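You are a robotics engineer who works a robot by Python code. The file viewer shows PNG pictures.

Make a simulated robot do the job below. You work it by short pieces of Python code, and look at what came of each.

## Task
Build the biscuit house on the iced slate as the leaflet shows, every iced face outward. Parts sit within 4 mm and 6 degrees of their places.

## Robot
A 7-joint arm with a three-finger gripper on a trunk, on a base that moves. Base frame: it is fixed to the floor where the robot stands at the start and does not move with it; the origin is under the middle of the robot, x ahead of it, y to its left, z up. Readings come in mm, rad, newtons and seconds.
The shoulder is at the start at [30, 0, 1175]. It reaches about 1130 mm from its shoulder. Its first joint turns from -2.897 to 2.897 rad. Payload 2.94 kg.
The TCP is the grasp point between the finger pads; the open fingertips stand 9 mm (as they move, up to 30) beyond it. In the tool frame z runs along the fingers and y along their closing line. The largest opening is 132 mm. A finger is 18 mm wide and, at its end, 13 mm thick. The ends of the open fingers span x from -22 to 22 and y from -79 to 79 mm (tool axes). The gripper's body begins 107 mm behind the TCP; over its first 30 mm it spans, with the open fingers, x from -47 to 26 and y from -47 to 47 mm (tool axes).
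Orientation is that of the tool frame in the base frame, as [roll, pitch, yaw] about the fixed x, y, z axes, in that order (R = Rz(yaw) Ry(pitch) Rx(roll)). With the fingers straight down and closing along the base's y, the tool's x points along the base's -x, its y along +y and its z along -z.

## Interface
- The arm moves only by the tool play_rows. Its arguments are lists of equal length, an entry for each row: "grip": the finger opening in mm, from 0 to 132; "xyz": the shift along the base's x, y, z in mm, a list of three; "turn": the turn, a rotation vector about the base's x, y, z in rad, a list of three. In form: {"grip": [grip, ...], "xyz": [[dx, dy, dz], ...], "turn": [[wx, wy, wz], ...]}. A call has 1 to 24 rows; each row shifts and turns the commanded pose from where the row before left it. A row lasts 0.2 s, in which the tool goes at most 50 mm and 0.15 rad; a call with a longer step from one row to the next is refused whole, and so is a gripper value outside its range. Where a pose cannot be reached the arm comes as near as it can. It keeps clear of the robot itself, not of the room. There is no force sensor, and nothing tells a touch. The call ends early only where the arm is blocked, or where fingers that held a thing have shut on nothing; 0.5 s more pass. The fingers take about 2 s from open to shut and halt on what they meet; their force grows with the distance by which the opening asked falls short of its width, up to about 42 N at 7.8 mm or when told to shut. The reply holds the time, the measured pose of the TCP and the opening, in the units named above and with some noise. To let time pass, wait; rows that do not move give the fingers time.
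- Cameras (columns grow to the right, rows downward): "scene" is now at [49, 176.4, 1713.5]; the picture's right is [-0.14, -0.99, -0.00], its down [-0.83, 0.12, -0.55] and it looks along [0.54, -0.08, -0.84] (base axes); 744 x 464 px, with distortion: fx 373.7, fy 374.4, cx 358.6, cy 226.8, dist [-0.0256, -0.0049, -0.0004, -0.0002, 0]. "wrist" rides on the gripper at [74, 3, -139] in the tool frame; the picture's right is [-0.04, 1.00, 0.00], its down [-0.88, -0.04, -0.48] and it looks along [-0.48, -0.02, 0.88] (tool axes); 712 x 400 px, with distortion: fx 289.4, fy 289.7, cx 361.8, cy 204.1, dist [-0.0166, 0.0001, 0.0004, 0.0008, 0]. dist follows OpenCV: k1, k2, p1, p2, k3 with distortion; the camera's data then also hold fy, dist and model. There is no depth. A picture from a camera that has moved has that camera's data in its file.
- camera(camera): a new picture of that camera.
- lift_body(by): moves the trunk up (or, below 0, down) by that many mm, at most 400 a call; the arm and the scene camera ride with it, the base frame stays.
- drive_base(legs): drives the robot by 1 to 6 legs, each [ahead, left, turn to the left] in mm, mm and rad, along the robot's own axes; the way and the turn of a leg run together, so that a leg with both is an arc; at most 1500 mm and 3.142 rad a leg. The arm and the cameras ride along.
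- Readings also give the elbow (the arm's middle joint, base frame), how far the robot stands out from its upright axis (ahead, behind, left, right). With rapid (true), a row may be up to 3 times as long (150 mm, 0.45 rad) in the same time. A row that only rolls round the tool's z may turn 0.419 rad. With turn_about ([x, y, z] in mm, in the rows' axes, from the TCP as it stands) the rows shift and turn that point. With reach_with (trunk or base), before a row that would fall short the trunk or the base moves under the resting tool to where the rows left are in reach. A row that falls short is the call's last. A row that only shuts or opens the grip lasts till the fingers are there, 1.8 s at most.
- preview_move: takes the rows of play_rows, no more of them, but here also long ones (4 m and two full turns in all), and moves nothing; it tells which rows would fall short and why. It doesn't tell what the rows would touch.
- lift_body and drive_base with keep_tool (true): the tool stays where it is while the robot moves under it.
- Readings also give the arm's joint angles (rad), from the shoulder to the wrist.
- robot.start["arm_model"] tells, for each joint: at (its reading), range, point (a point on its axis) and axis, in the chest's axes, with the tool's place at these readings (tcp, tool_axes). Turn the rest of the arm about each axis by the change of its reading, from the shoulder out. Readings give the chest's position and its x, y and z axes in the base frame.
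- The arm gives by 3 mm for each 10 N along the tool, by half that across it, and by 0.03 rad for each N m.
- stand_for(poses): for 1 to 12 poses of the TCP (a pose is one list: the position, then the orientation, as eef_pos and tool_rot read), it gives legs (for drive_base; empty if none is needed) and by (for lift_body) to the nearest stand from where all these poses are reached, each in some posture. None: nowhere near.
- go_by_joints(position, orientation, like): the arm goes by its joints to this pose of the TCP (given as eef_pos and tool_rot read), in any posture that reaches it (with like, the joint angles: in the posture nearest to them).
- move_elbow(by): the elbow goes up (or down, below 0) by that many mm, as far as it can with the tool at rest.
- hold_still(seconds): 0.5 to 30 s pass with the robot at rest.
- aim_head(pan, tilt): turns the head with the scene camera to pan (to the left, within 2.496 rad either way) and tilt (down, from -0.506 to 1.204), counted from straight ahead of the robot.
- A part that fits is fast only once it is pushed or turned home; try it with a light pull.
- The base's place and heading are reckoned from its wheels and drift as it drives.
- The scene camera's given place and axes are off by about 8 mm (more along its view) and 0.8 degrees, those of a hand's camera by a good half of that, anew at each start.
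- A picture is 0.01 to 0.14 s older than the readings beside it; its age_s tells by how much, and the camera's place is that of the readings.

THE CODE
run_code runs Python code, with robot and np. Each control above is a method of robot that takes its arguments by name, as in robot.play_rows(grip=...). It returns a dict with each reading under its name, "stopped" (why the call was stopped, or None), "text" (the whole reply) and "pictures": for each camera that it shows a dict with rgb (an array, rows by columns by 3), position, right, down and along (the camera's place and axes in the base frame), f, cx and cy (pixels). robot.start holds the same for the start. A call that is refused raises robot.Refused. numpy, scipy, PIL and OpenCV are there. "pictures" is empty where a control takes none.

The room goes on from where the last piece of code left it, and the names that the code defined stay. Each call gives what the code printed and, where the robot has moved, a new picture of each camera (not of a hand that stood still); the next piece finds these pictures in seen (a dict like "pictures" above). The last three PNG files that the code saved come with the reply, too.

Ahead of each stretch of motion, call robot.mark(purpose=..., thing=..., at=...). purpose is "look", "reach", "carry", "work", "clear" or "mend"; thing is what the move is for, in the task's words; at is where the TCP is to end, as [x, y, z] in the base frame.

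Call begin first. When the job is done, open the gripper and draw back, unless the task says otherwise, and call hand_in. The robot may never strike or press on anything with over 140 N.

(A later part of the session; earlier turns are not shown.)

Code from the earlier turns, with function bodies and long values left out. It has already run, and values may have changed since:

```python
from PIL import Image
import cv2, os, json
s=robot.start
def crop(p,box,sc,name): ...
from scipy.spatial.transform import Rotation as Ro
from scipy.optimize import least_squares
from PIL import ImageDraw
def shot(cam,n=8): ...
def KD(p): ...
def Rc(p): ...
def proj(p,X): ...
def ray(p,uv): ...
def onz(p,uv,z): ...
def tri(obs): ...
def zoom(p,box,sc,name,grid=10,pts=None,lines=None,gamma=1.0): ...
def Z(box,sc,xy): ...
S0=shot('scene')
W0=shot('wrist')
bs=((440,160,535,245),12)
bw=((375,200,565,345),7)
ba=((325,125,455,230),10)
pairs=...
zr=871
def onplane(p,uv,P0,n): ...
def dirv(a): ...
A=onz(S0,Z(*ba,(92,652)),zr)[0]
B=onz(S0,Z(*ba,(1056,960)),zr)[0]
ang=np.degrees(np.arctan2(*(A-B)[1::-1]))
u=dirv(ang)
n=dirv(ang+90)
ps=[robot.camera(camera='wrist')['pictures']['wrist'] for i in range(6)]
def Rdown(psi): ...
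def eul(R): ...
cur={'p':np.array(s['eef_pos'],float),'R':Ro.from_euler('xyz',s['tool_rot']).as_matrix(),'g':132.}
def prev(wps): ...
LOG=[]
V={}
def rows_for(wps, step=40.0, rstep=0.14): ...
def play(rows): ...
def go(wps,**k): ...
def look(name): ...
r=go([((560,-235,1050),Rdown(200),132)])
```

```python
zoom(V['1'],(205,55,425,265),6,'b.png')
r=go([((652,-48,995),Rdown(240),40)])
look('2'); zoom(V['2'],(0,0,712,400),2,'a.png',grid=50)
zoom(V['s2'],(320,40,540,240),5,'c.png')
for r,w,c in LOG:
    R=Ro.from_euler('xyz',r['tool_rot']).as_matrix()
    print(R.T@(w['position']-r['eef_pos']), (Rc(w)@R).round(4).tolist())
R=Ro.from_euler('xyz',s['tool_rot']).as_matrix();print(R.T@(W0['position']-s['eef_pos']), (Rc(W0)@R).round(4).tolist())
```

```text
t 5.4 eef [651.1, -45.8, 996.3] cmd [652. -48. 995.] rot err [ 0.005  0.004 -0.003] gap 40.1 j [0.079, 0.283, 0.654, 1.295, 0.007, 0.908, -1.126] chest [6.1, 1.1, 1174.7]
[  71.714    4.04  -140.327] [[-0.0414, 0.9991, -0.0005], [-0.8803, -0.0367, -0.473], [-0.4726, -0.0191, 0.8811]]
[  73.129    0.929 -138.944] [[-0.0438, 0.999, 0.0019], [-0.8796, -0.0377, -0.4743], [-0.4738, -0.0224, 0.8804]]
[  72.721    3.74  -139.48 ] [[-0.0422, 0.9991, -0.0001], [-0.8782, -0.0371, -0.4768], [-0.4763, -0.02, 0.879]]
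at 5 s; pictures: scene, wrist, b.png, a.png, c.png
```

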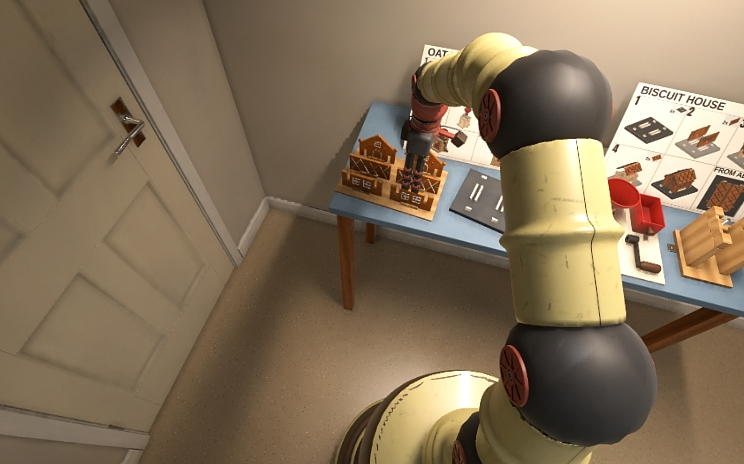

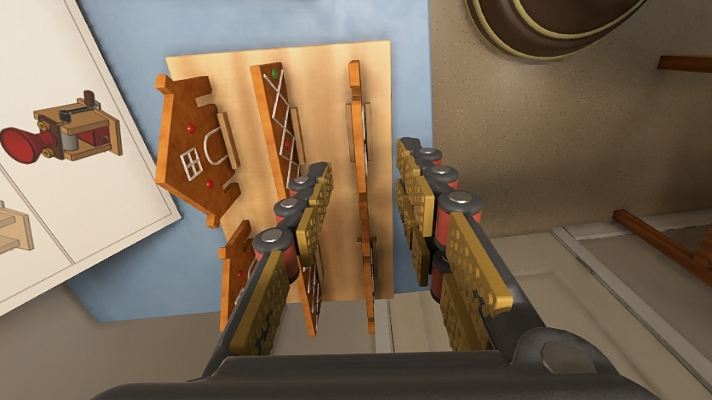

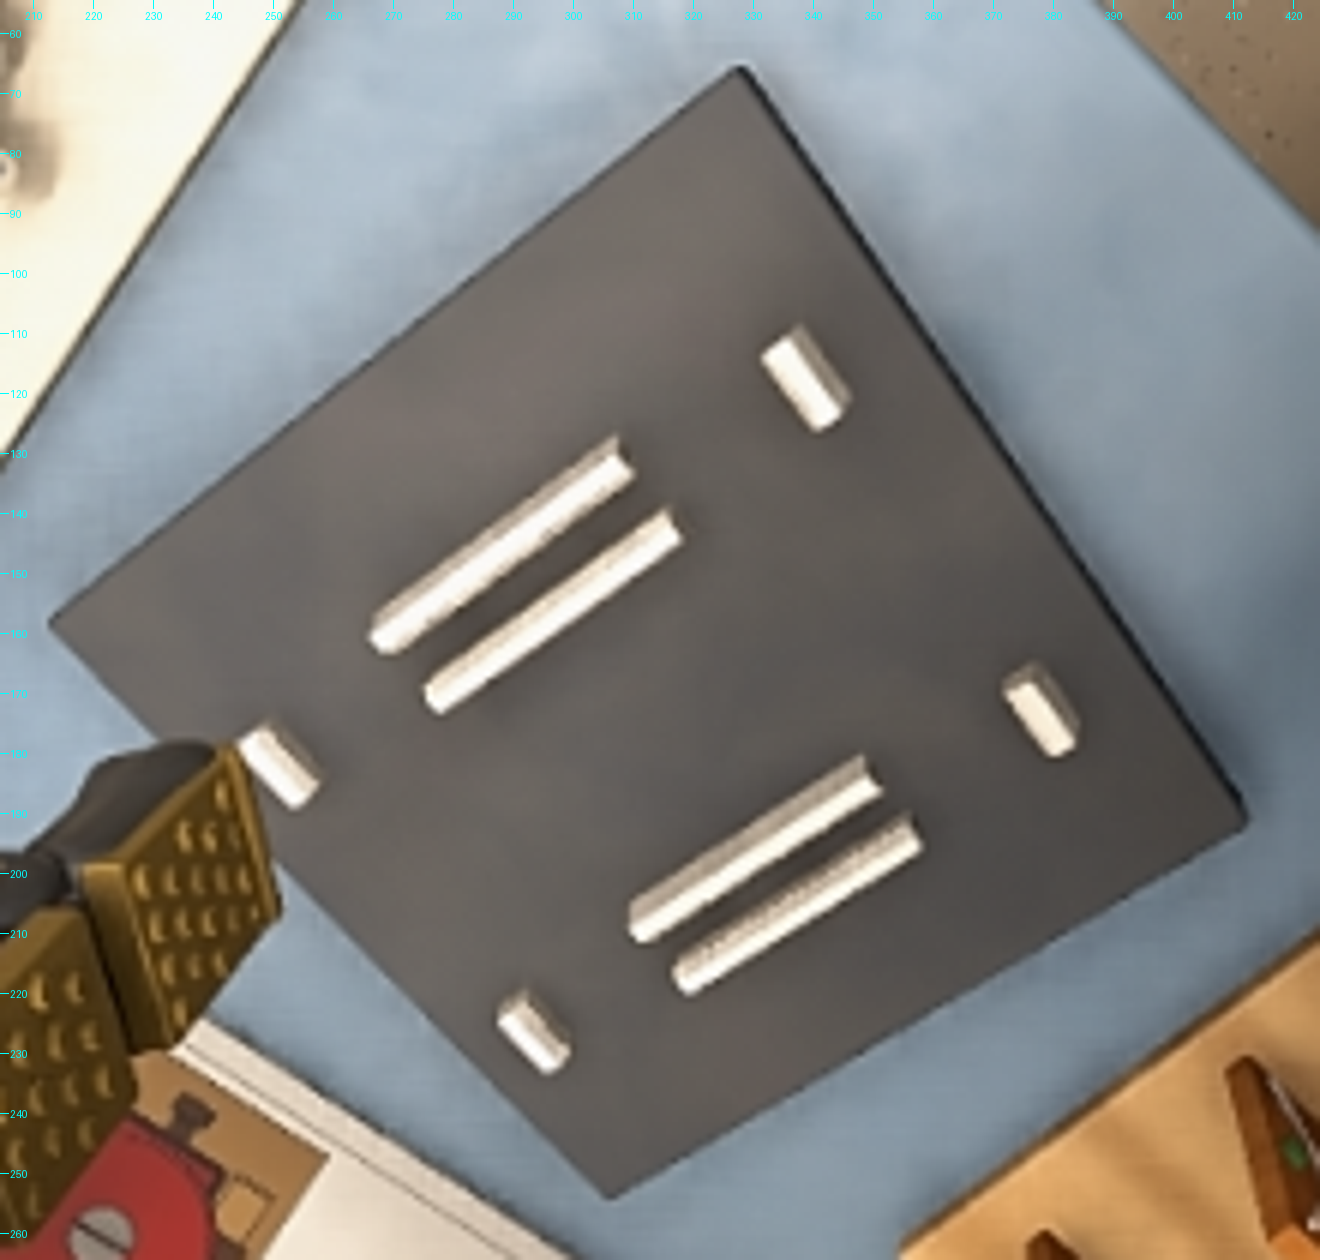

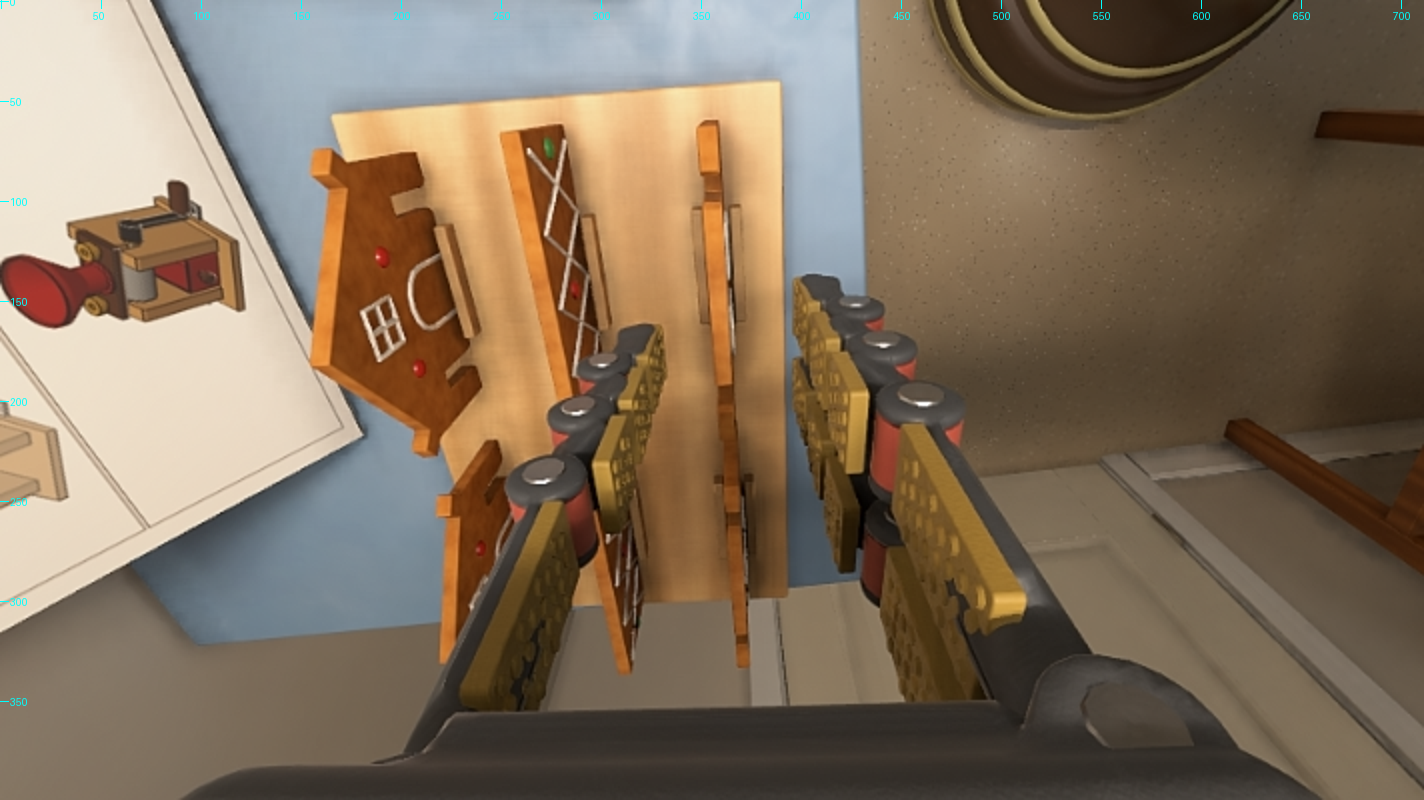

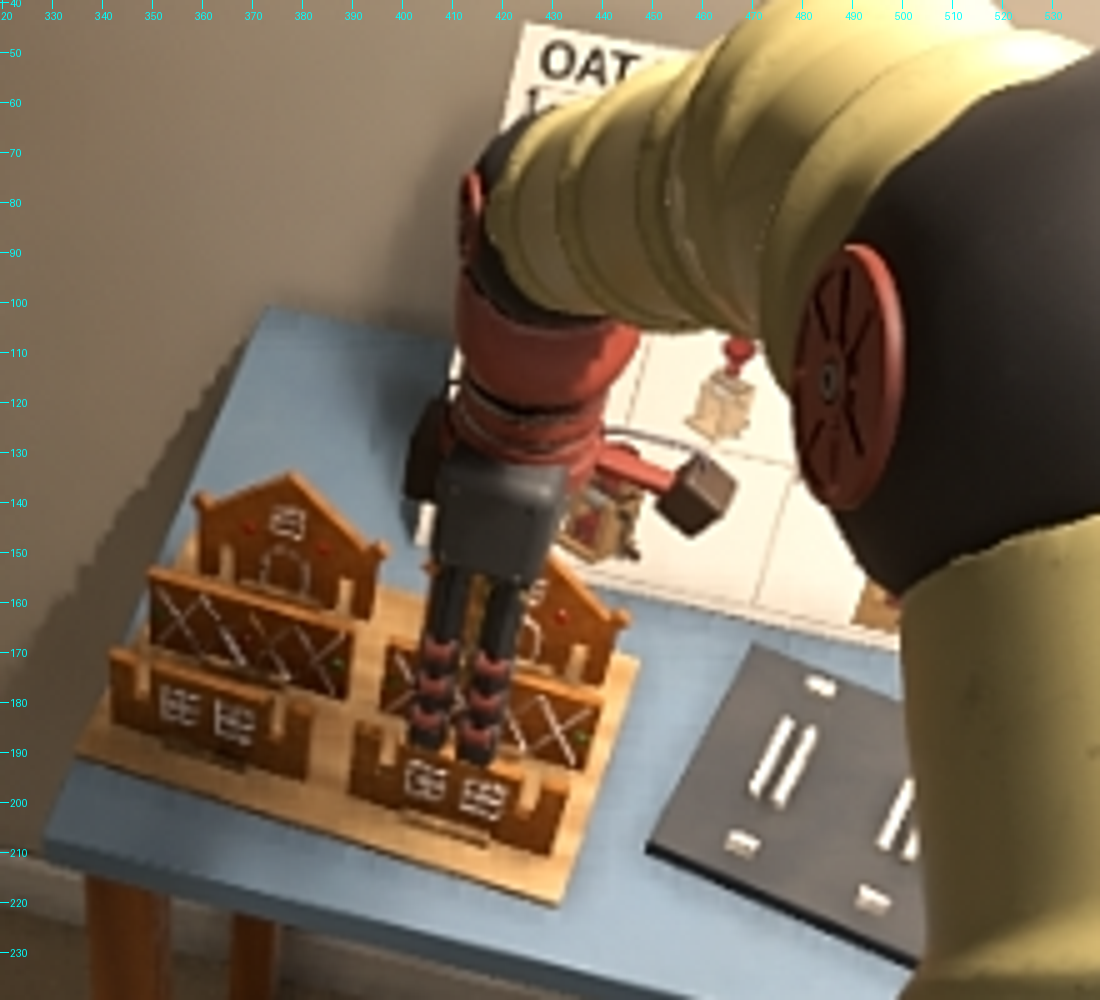

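```python
zoom(V['2'],(145,45,315,240),7,'a.png')
zoom(V['2'],(290,30,460,240),6,'b.png')
zoom(V['1'],(345,172,545,360),7,'c.png')
```

```text
at 5 s; pictures: a.png, b.png, c.png
```

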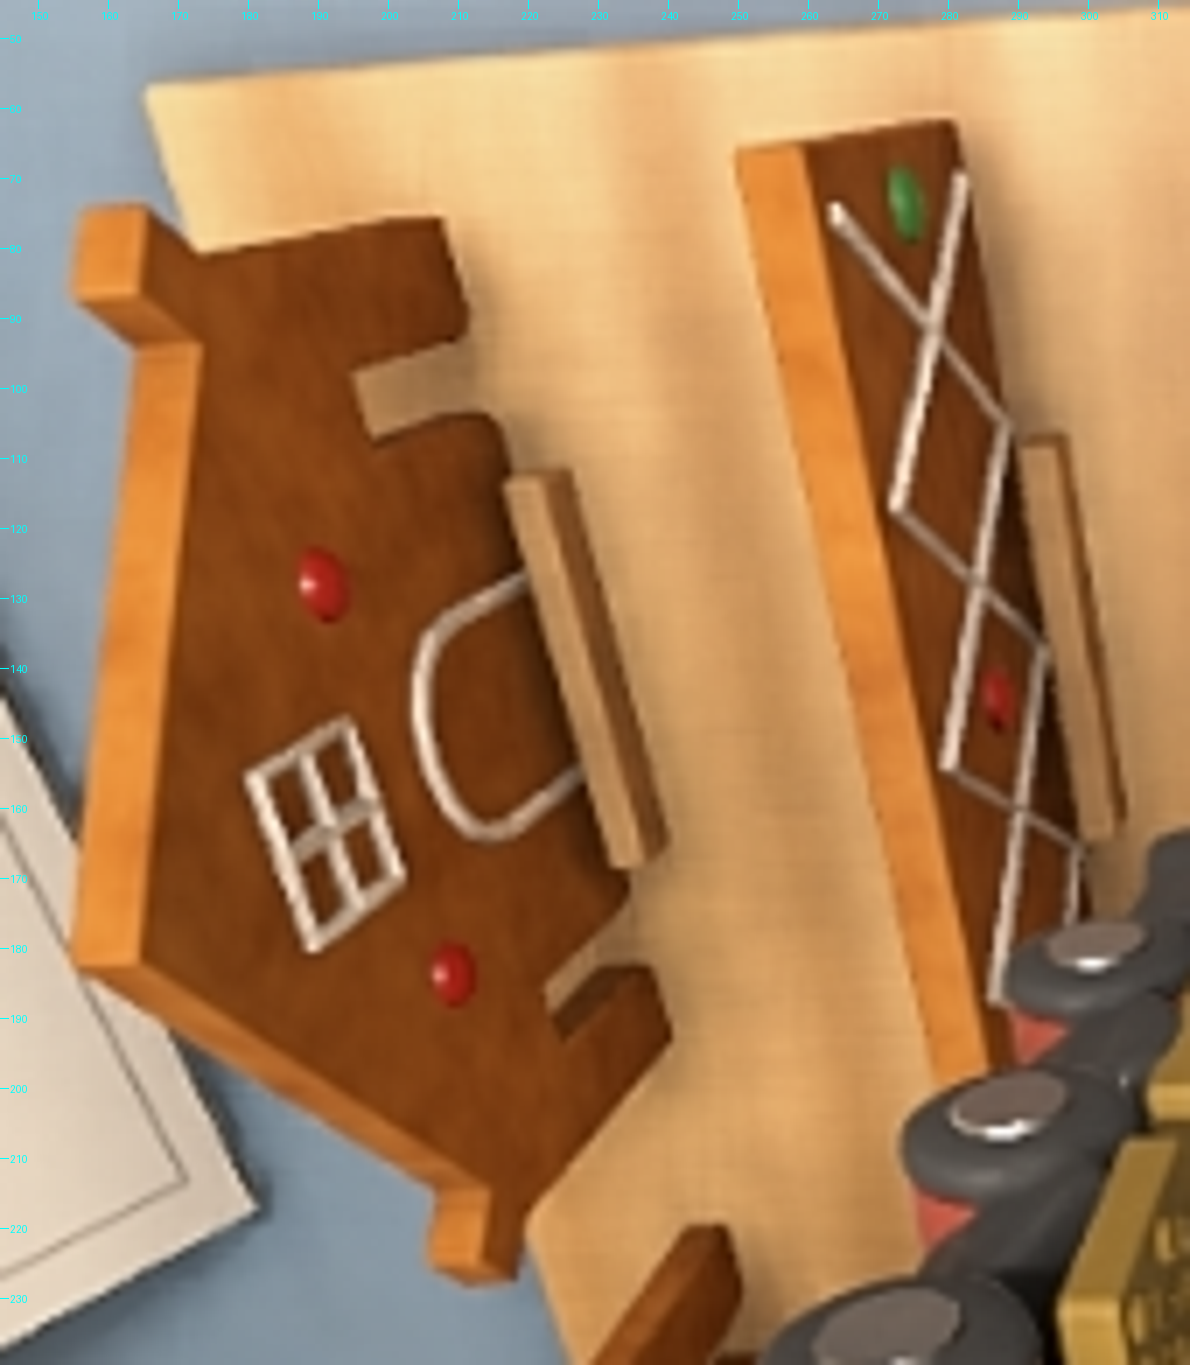

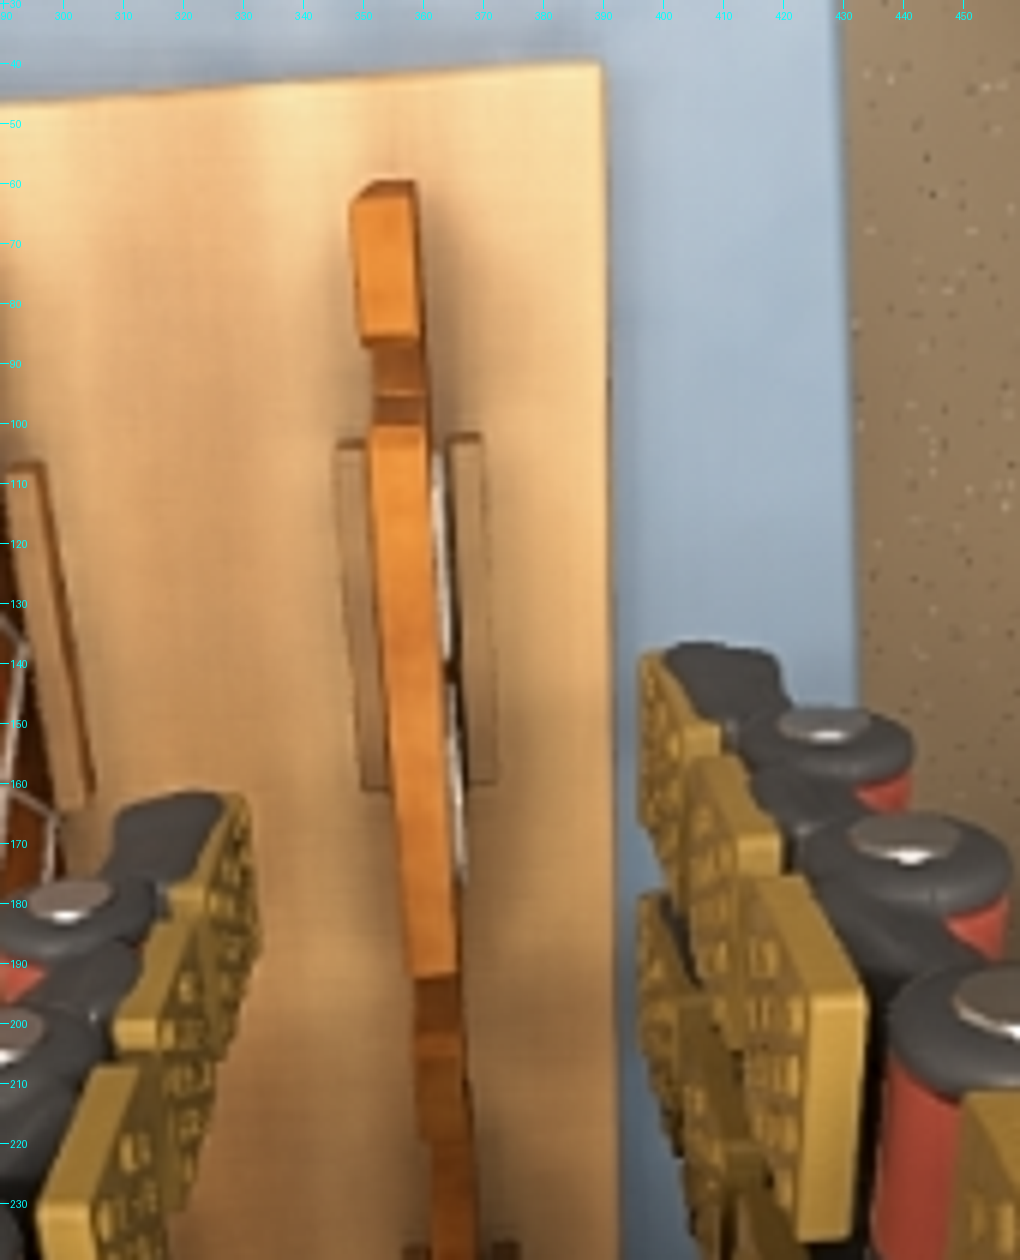

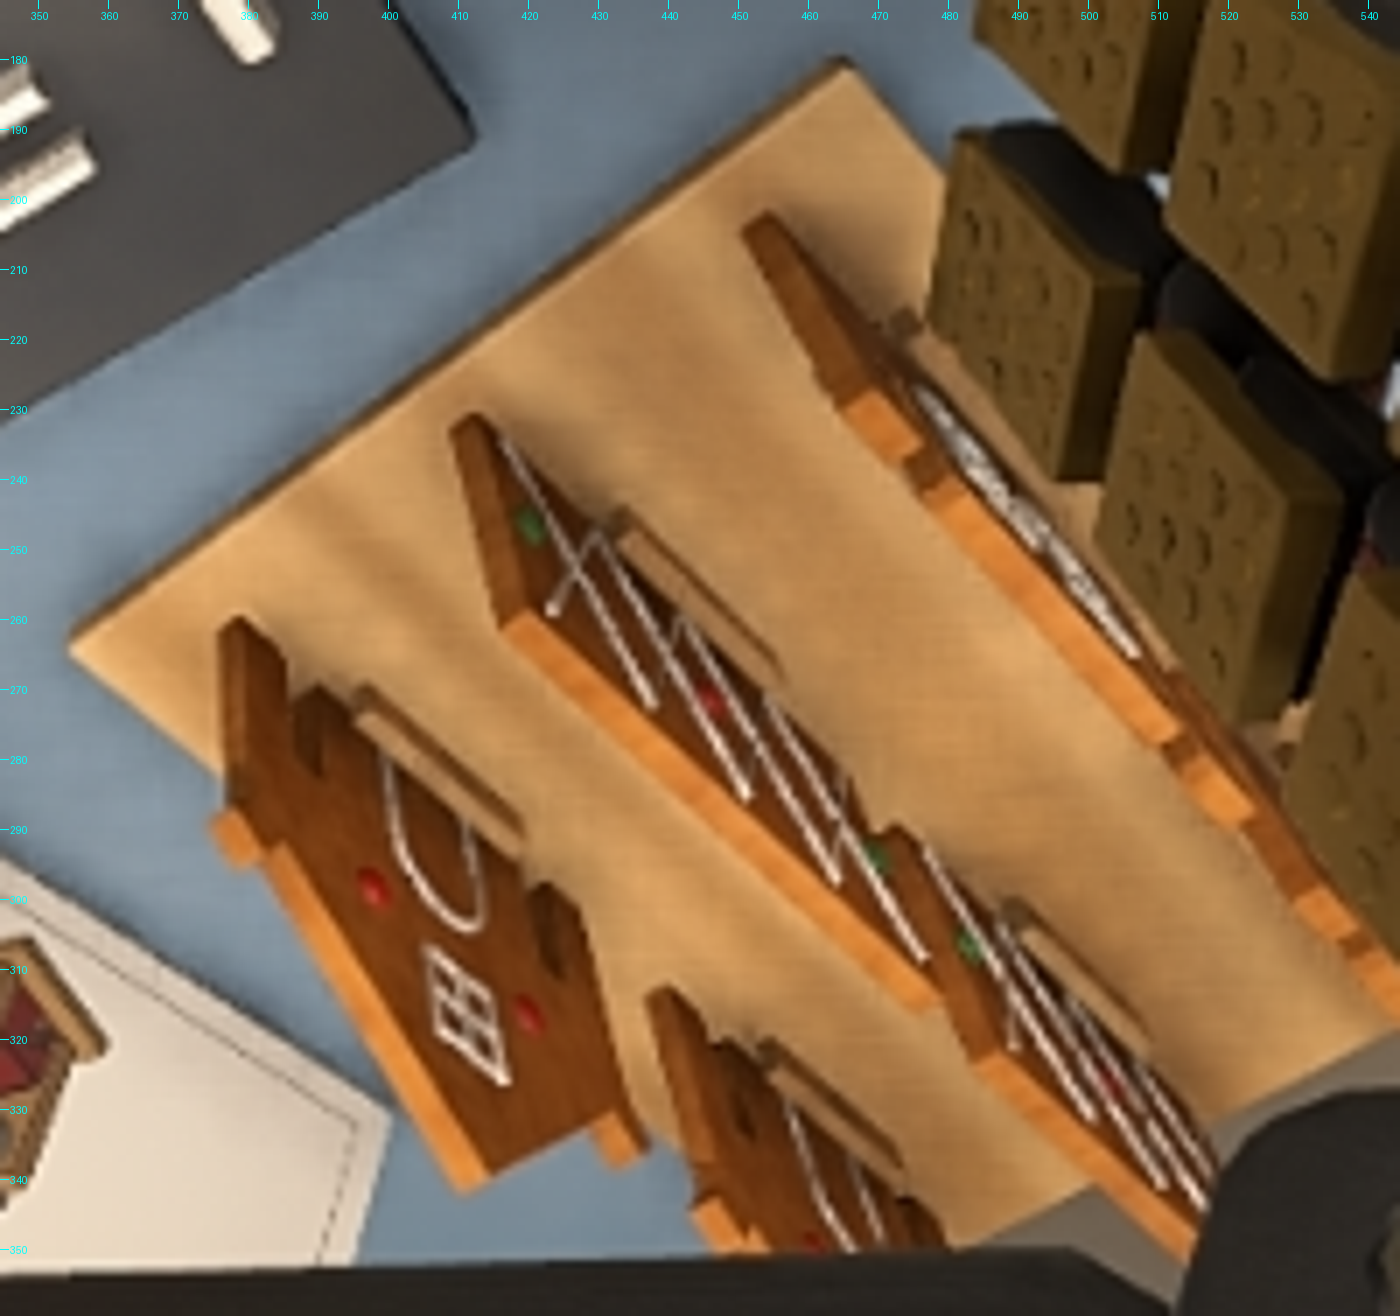

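```python
OBS=[]
def add(v,b,d):
    for k,q in d.items(): OBS.append((v,k,Z(*b,q)))
add('2',((145,45,315,240),7),dict(rackFR=(143,88),red=(324,585),red2=(453,975),win=(326,833),apf=(140,963),apb=(72,962),green=(906,203),rred=(997,700),rtf=(803,145),rtb=(733,150),rbf=(956,119),gbf=(441,216),gbl=(673,1035),leaf=(258,1210),leafi=(187,1181)))
add('2',((290,30,460,240),6),dict(rackNR=(603,61),w0=(381,197),w1=(389,335),w2=(397,426),w3=(433,976)))
add('2',((0,0,712,400),2),dict(rackNL=(787,597),redL=(480,549)))
add('1',((345,172,545,360),7),dict(rackFR=(67,650),rackNR=(850,68),red=(374,887),red2=(529,1015),win=(467,1016),apf=(491,1178),apb=(464,1194),green=(530,526),rred=(709,700),rtf=(527,612),rtb=(499,630),rbf=(477,411),gbf=(241,614),leaf=(391,1114),leafi=(357,1125),w0=(858,400),w1=(908,455),w2=(935,487),w3=(1168,740),greenL=(970,946),redL=(815,1245)))
add('1',((205,55,425,265),6),{'far-right':(47,623),'near-right':(738,67),'near-left':(1245,826),'far-left':(610,1200),'stopNR':(801,384),'stopNL':(1040,717),'stopFR':(277,770),'stopFL':(532,1040)})
add('s0',bs,{k:v[0] for k,v in pairs.items()}); add('0',bw,{k:v[1] for k,v in pairs.items()})
add('s0',ba,dict(rackFR=(1218,462),red=(1062,380),red2=(906,338),green=(1101,620),rred=(912,565),rackNR=(1056,958),rackNL=(92,650),leaf=(772,240),win=(993,324),greenL=(617,478),redL=(586,249)))
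add('0',bw,dict(rackFR=(705,710),red=(962,823),red2=(1077,870),green=(995,597),leaf=(985,932)))
# nominal mount
tc0=np.array([73.5,3.0,-139.4])
Rm0=Ro.from_matrix([Rc(w)@Ro.from_euler('xyz',r['tool_rot']).as_matrix() for r,w,c in LOG]+[Rc(W0)@Ro.from_euler('xyz',s['tool_rot']).as_matrix()]).mean().as_matrix()
def toolpose(w):
    R=Rc(w).T@Rm0; return w['position']-R@tc0,R
def corr(p,c):
    q=dict(p);M=Rc(p);q['position']=p['position']+M.T@c[:3];M2=Ro.from_rotvec(c[3:6]).as_matrix()@M
    q['right'],q['down'],q['along']=M2;return q
def BA(sig=(0.3,0.0007)):
    names=sorted({k for v,k,q in OBS if sum(1 for o in OBS if o[1]==k)>1});views=sorted({v for v,k,q in OBS})
    X0=np.array([tri([(V[v],q) for v,k,q in OBS if k==nm])[0] for nm in names])
    def un(x): return x[:6],x[6:12],x[12:12+6*len(views)].reshape(-1,6),x[12+6*len(views):].reshape(-1,3)
    def f(x,pr=False):
        cw,cs,dv,X=un(x);res=[cw/([3]*3+[.006]*3),cs/([6]*3+[.01]*3),(dv/([sig[0]]*3+[sig[1]]*3)).ravel()]
        for i,v in enumerate(views):
            p=corr(V[v],(cs if v[0]=='s' else cw)+dv[i]);o=[(names.index(k),q) for vv,k,q in OBS if vv==v and k in names]
            e=proj(p,X[[a for a,b in o]])-np.array([b for a,b in o]);res.append(e.ravel()/.3)
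            if pr: print(v,'rms',np.sqrt((e**2).mean()),dv[i])
        return np.concatenate(res)
    so=least_squares(f,np.r_[np.zeros(12+6*len(views)),X0.ravel()],loss='soft_l1',x_scale='jac');f(so.x,True)
    cw,cs,dv,X=un(so.x);sd=np.sqrt(np.diag(np.linalg.inv(so.jac.T@so.jac)))
    print('cw',cw,sd[:6],'cs',cs,'cost',so.cost)
    return cw,cs,dict(zip(names,X))
cw,cs,P=BA()
for k,v in P.items(): print(k,v)
for r,w,c in LOG:
    p,R=toolpose(w);print(p,p-c['p'],Ro.from_matrix(R@c['R'].T).as_rotvec())
print(toolpose(W0))
```

```text
0 rms 0.23564297978733706 [ 0.007  0.05  -0.017  0.     0.    -0.   ]
1 rms 0.17290896872979905 [-0.06  -0.096  0.071 -0.    -0.    -0.   ]
2 rms 0.09026728431678571 [ 0.043  0.071 -0.04   0.     0.     0.   ]
s0 rms 0.18255610593676158 [-0.008 -0.002  0.003 -0.    -0.     0.   ]
cw [-1.025  5.686  1.44  -0.001  0.005 -0.002] [1.979 2.363 3.166 0.003 0.002 0.004] cs [-3.808 -0.982  1.353 -0.003 -0.002  0.002] cost 21.5086138641759
apb [ 771.076 -114.28   967.04 ]
apf [ 766.854 -110.785  965.932]
far-left [ 759.387 -259.198  872.404]
far-right [ 655.66  -392.451  871.659]
gbf [ 739.394 -160.017  868.83 ]
green [ 682.549 -127.058  899.039]
greenL [752.094  -2.08  899.697]
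leaf [872.304 -76.087 866.586]
leafi [871.353 -86.113 872.815]
near-left [ 627.345 -156.031  871.26 ]
near-right [ 522.424 -289.282  870.3  ]
rackFR [ 759.823 -190.239  867.165]
rackNL [737.175 153.171 867.971]
rackNR [595.282 -97.854 867.053]
rbf [ 679.552 -133.563  869.53 ]
red [ 755.075 -131.022  918.384]
red2 [777.81  -90.821 918.476]
redL [826.603  -5.36  917.656]
rred [709.841 -79.208 898.477]
rtb [ 685.35  -136.762  927.73 ]
rtf [ 679.698 -133.547  927.81 ]
stopFL [ 715.207 -283.959  881.384]
stopFR [ 668.785 -343.741  880.792]
stopNL [ 612.93  -205.393  882.49 ]
stopNR [ 566.862 -265.148  881.365]
w0 [ 627.094 -101.312  927.586]
w1 [634.079 -89.124 927.512]
w2 [639.087 -80.329 925.249]
w3 [673.162 -19.42  928.046]
win [ 765.458 -110.935  933.97 ]
[ 561.802 -237.598 1048.886] [ 1.802 -2.598 -1.114] [-0.001 -0.002  0.001]
[653.299 -46.734 995.798] [1.299 1.266 0.798] [ 0.003  0.003 -0.004]
(array([ 309.916, -425.174, 1201.953]), array([[-1.   ,  0.   , -0.001],
       [ 0.   ,  1.   ,  0.001],
       [ 0.001,  0.001, -1.   ]]))
at 5 s; pictures: none, as the robot has not moved
```

```python
zoom(V['1'],(465,130,585,260),9,'a.png',gamma=.7)
zoom(V['0'],(160,165,270,275),9,'b.png',gamma=.7)
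zoom(V['0'],(465,130,585,260),9,'c.png',gamma=.7)
```

```text
at 5 s; pictures: a.png, b.png, c.png
```

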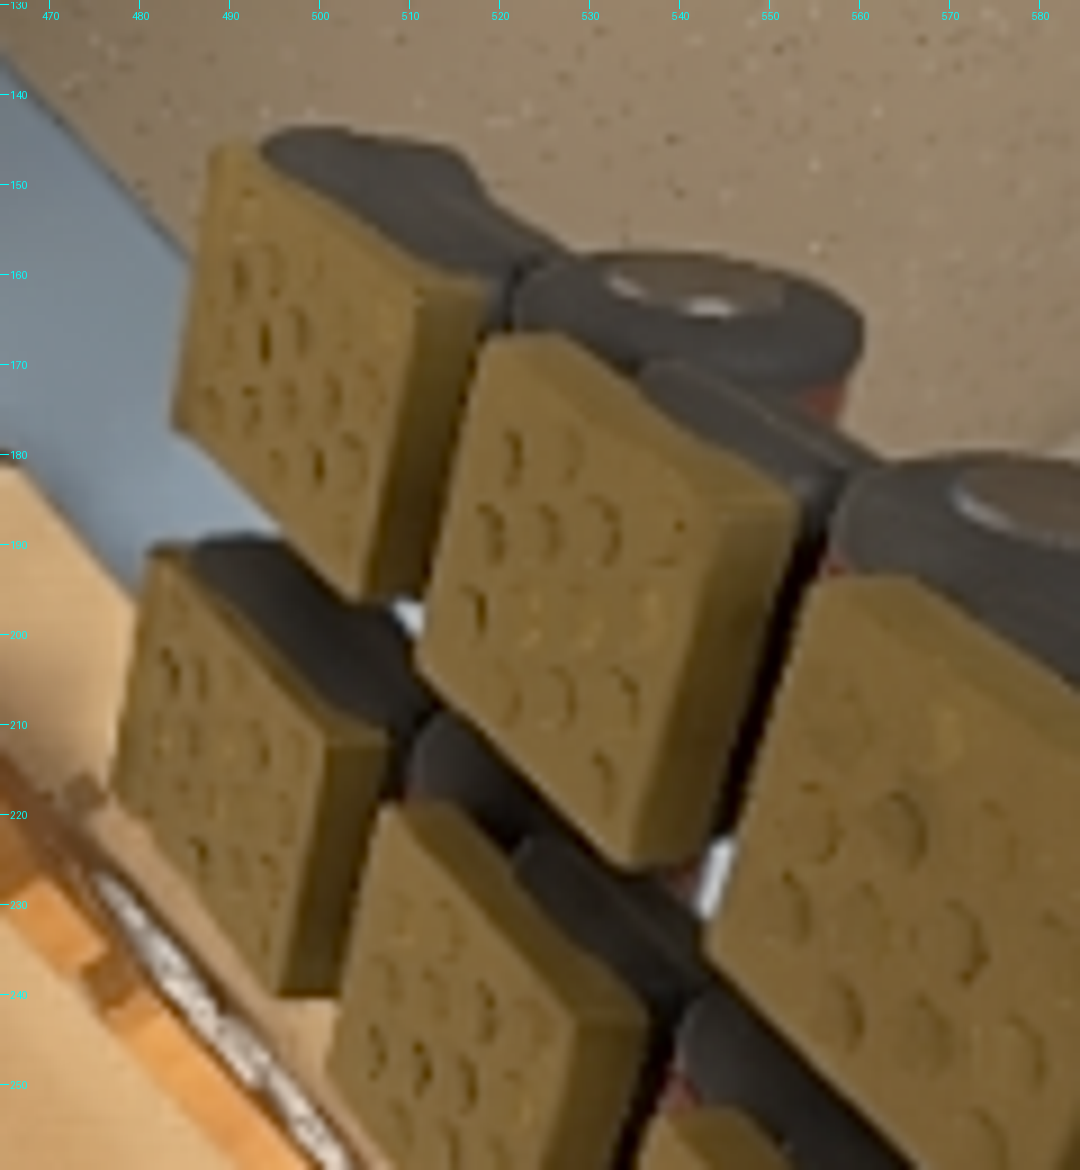

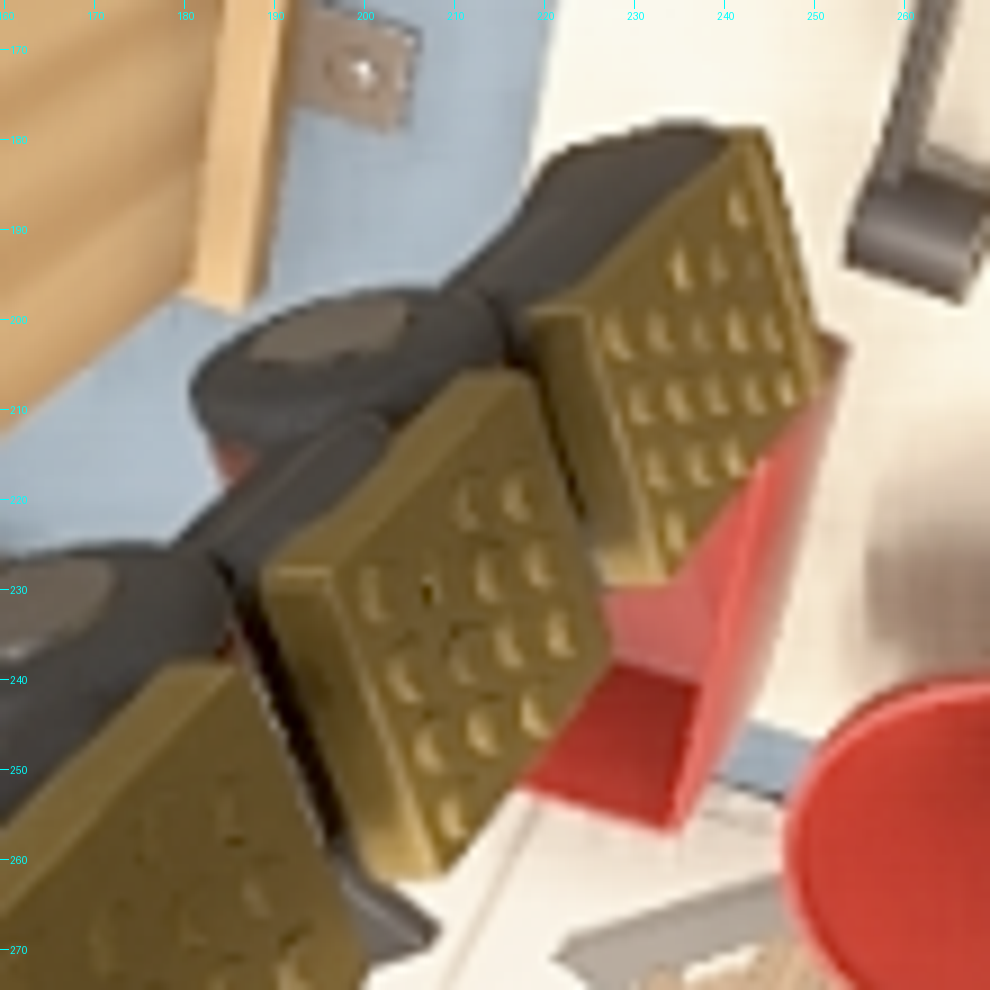

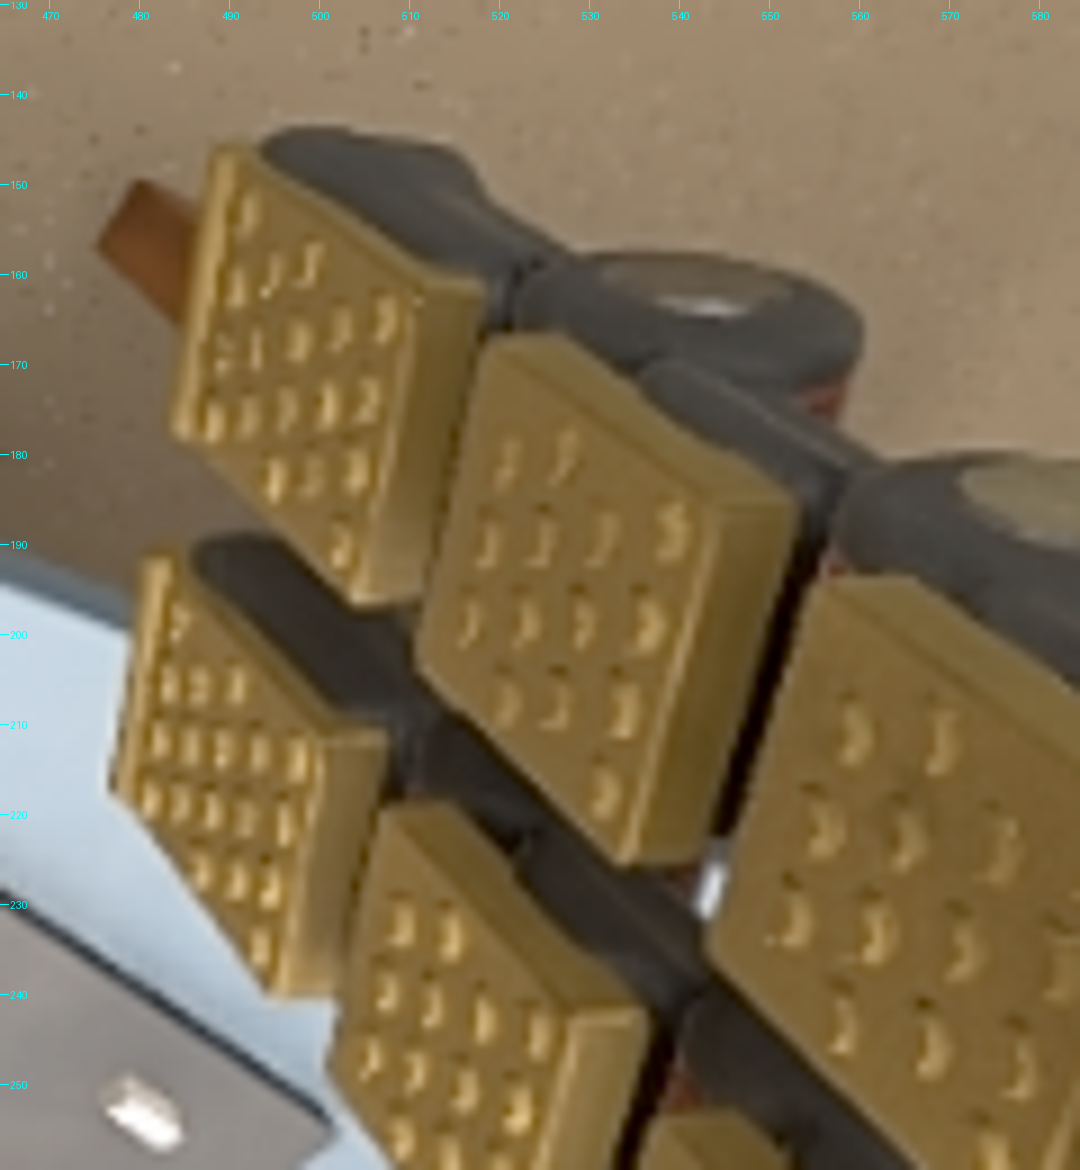

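```python
TCAM=dict(W0);TCAM['position']=tc0;TCAM['right'],TCAM['down'],TCAM['along']=Rm0
bR=((465,130,585,260),9);bL=((160,165,270,275),9);b2=((290,30,460,240),6)
# order: right finger A (+,-), right finger B (+,-), thumb (+,-)
F={'otip':np.r_[Z(*bR,[(212,146),(168,430),(146,552),(107,795)]),Z(*bL,[(762,128),(832,385)])],
   'obase':np.r_[Z(*bR,[(412,290),(355,606),(320,738),(272,998)]),Z(*bL,[(586,314),(662,585)])],
   'tip40':Z(*b2,[(640,654),(638,826),(638,897),(638,1045),(245,792),(263,948)])}
def fpts(c,h,y,z): return np.array([[c+h,y,z],[c-h,y,z],[-c+h,y,z],[-c-h,y,z],[h,-y,z],[-h,-y,z]])
for cc in (np.zeros(6),cw):
    print(onz(corr(TCAM,cc),F['otip'],9))
def fres(cw,fp):
    p=corr(TCAM,cw);c,h=fp[:2];res=[]
    for i,k in enumerate(F): res.append((proj(p,fpts(c,h,*fp[2+2*i:4+2*i]))-F[k]).ravel()/.4)
    res.append([(c+h-22)/.7,(fp[2]-66)/1.,(fp[3]-9)/1.,(fp[6]-20)/1.])
    return np.concatenate(res)
fp0=np.array([13,9,66,9,66,-9,20,28.])
so=least_squares(lambda x:np.r_[fres(x[:6],x[6:]),x[:6]/([3]*3+[.006]*3)],np.r_[np.zeros(6),fp0]);print(so.x,so.cost)
def BA(sig=(0.3,0.0007)):
    names=sorted({k for v,k,q in OBS if sum(1 for o in OBS if o[1]==k)>1});views=sorted({v for v,k,q in OBS})
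    X0=np.array([tri([(V[v],q) for v,k,q in OBS if k==nm])[0] for nm in names])
    def un(x): return x[:6],x[6:12],x[12:20],x[20:20+6*len(views)].reshape(-1,6),x[20+6*len(views):].reshape(-1,3)
    def f(x,pr=False):
        cw,cs,fp,dv,X=un(x);res=[fres(cw,fp),cw/([3]*3+[.006]*3),cs/([6]*3+[.01]*3),(dv/([sig[0]]*3+[sig[1]]*3)).ravel()]
        for i,v in enumerate(views):
            p=corr(V[v],(cs if v[0]=='s' else cw)+dv[i]);o=[(names.index(k),q) for vv,k,q in OBS if vv==v and k in names]
            e=proj(p,X[[a for a,b in o]])-np.array([b for a,b in o]);res.append(e.ravel()/.3)
            if pr: print(v,'rms',np.sqrt((e**2).mean()).round(2),dv[i])
        return np.concatenate(res)
    so=least_squares(f,np.r_[np.zeros(12),fp0,np.zeros(6*len(views)),X0.ravel()],loss='soft_l1',f_scale=2,x_scale='jac');f(so.x,True)
    cw,cs,fp,dv,X=un(so.x);sd=np.sqrt(np.diag(np.linalg.inv(so.jac.T@so.jac)))
    print('cw',cw,sd[:6],'cs',cs,'fp',fp,'cost',so.cost)
    return cw,cs,dict(zip(names,X))
cw,cs,P=BA()
for k,v in P.items(): print(k,v)
```

```text
[[ 25.632  67.465   9.   ]
 [  7.62   67.665   9.   ]
 [ -0.735  67.568   9.   ]
 [-18.671  67.696   9.   ]
 [ 12.396 -65.419   9.   ]
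 [ -5.837 -65.1     9.   ]]
[[ 19.534  66.007   9.   ]
 [  1.389  66.127   9.   ]
 [ -7.025  65.992   9.   ]
 [-25.084  66.04    9.   ]
 [  6.545 -68.171   9.   ]
 [-11.875 -67.911   9.   ]]
[ -0.115   2.808   1.699   0.001   0.005  -0.002  13.018   8.907  66.393
   8.982  67.661 -14.815  20.273  30.622] 13.315176432445611
0 rms 0.21 [ 0.043  0.063 -0.021  0.     0.    -0.   ]
1 rms 0.18 [-0.249 -0.106  0.084 -0.     0.    -0.   ]
2 rms 0.1 [ 0.169  0.147 -0.017  0.    -0.     0.   ]
s0 rms 0.18 [-0.008  0.001  0.01  -0.    -0.     0.   ]
cw [ 0.235  2.959  3.07   0.     0.007 -0.002] [0.317 0.528 1.675 0.002 0.002 0.001] cs [-3.511  0.453  4.41  -0.002 -0.003  0.001] fp [ 12.891   8.821  65.768   8.781  67.005 -14.838  20.086  30.224] cost 37.96404709989788
apb [ 768.781 -114.876  965.339]
apf [ 764.578 -111.392  964.232]
far-left [ 757.413 -259.414  870.892]
far-right [ 653.741 -392.253  870.202]
gbf [ 737.544 -160.456  867.166]
green [ 680.782 -127.541  897.285]
greenL [750.362  -2.916 897.78 ]
leaf [870.297 -76.855 865.023]
leafi [869.346 -86.847 871.206]
near-left [ 625.758 -156.404  869.498]
near-right [ 521.097 -289.331  868.162]
rackFR [ 757.913 -190.597  865.567]
rackNL [735.638 152.005 866.132]
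rackNR [593.883 -98.35  865.001]
rbf [ 677.883 -134.034  867.767]
red [ 753.018 -131.544  916.72 ]
red2 [775.751 -91.485 916.784]
redL [824.797  -6.164 915.609]
rred [708.061 -79.863 896.683]
rtb [ 683.486 -137.208  925.952]
rtf [ 677.902 -134.019  925.962]
stopFL [ 713.293 -284.06   879.839]
stopFR [ 666.945 -343.658  879.242]
stopNL [ 611.301 -205.608  880.782]
stopNR [ 565.316 -265.155  879.656]
w0 [ 625.467 -101.842  925.676]
w1 [632.435 -89.704 925.614]
w2 [637.446 -80.943 923.318]
w3 [671.46  -20.229 926.098]
win [ 763.358 -111.532  932.262]
at 5 s; pictures: none, as the robot has not moved
```

```python
def C(v): return corr(V[v],cs if v[0]=='s' else cw)
def rect(p,O,e1,e2,r1,r2,sc,name=None,lines=None,grid=10):
    a=np.arange(r1[0],r1[1],1/sc);b=np.arange(r2[1],r2[0],-1/sc)
    A,B=np.meshgrid(a,b);X=np.array(O)+A[...,None]*e1+B[...,None]*e2
    uv=fproj(p,X.reshape(-1,3)).reshape(*A.shape,2).astype(np.float32)
    im=Image.fromarray(cv2.remap(p['rgb'],uv[...,0],uv[...,1],cv2.INTER_CUBIC));d=ImageDraw.Draw(im)
    T=lambda x,y:((x-r1[0])*sc,(r2[1]-y)*sc)
    for x in range(-(-r1[0]//grid)*grid,r1[1],grid):
        d.text((T(x,0)[0]-6,2),str(x),fill=(0,255,255))
        for y in range(-(-r2[0]//grid)*grid,r2[1],grid):
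            X_,Y_=T(x,y);d.line([(X_-2,Y_),(X_+2,Y_)],fill=(0,255,255));d.line([(X_,Y_-2),(X_,Y_+2)],fill=(0,255,255))
    for y in range(-(-r2[0]//grid)*grid,r2[1],grid): d.text((2,T(0,y)[1]-5),str(y),fill=(0,255,255))
    for L in lines or []: d.line([T(*q) for q in L],fill=(0,255,0))
    if name: im.save(name)
    return im
def fproj(p,X):
    Y=(np.atleast_2d(X)-p['position'])@Rc(p).T;x=Y[:,0]/Y[:,2];y=Y[:,1]/Y[:,2];k1,k2,p1,p2,k3=p['dist'];r2=x*x+y*y;g=1+k1*r2+k2*r2*r2
    return np.c_[p['f']*(x*g+2*p1*x*y+p2*(r2+2*x*x))+p['cx'],p['fy']*(y*g+p1*(r2+2*y*y)+2*p2*x*y)+p['cy']]
proj=fproj
ez=np.array([0,0,1.])
d=P['rackNL']-P['rackNR'];print(np.degrees(np.arctan2(d[1],d[0])));d=P['w3']-P['w0'];print(np.degrees(np.arctan2(d[1],d[0])))
u=dirv(60.5);n=dirv(150.5)
O=P['apf'].copy();O[2]=867
rect(C('2'),O,-u,ez,(-70,70),(-8,105),9,'a.png')
Sc=np.mean([P[k] for k in('stopFL','stopFR','stopNL','stopNR')],0);d=P['stopFL']+P['stopFR']-P['stopNL']-P['stopNR'];sa=np.degrees(np.arctan2(d[1],d[0]));print(Sc,sa,np.linalg.norm(d)/2,np.mean([P[k] for k in('far-left','far-right','near-left','near-right')],0))
rect(C('1'),Sc,dirv(sa),dirv(sa+90),(-80,80),(-60,60),8,'b.png')
rect(C('2'),P['w0']+59*u,u,n,(-70,70),(-25,25),9,'c.png')
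```

```text
60.48069157736598
60.59667042220614
[ 639.214 -274.62   879.88 ] -37.62578253549455 128.54794624903838 [ 639.502 -274.351  869.688]
at 5 s; pictures: a.png, b.png, c.png
```

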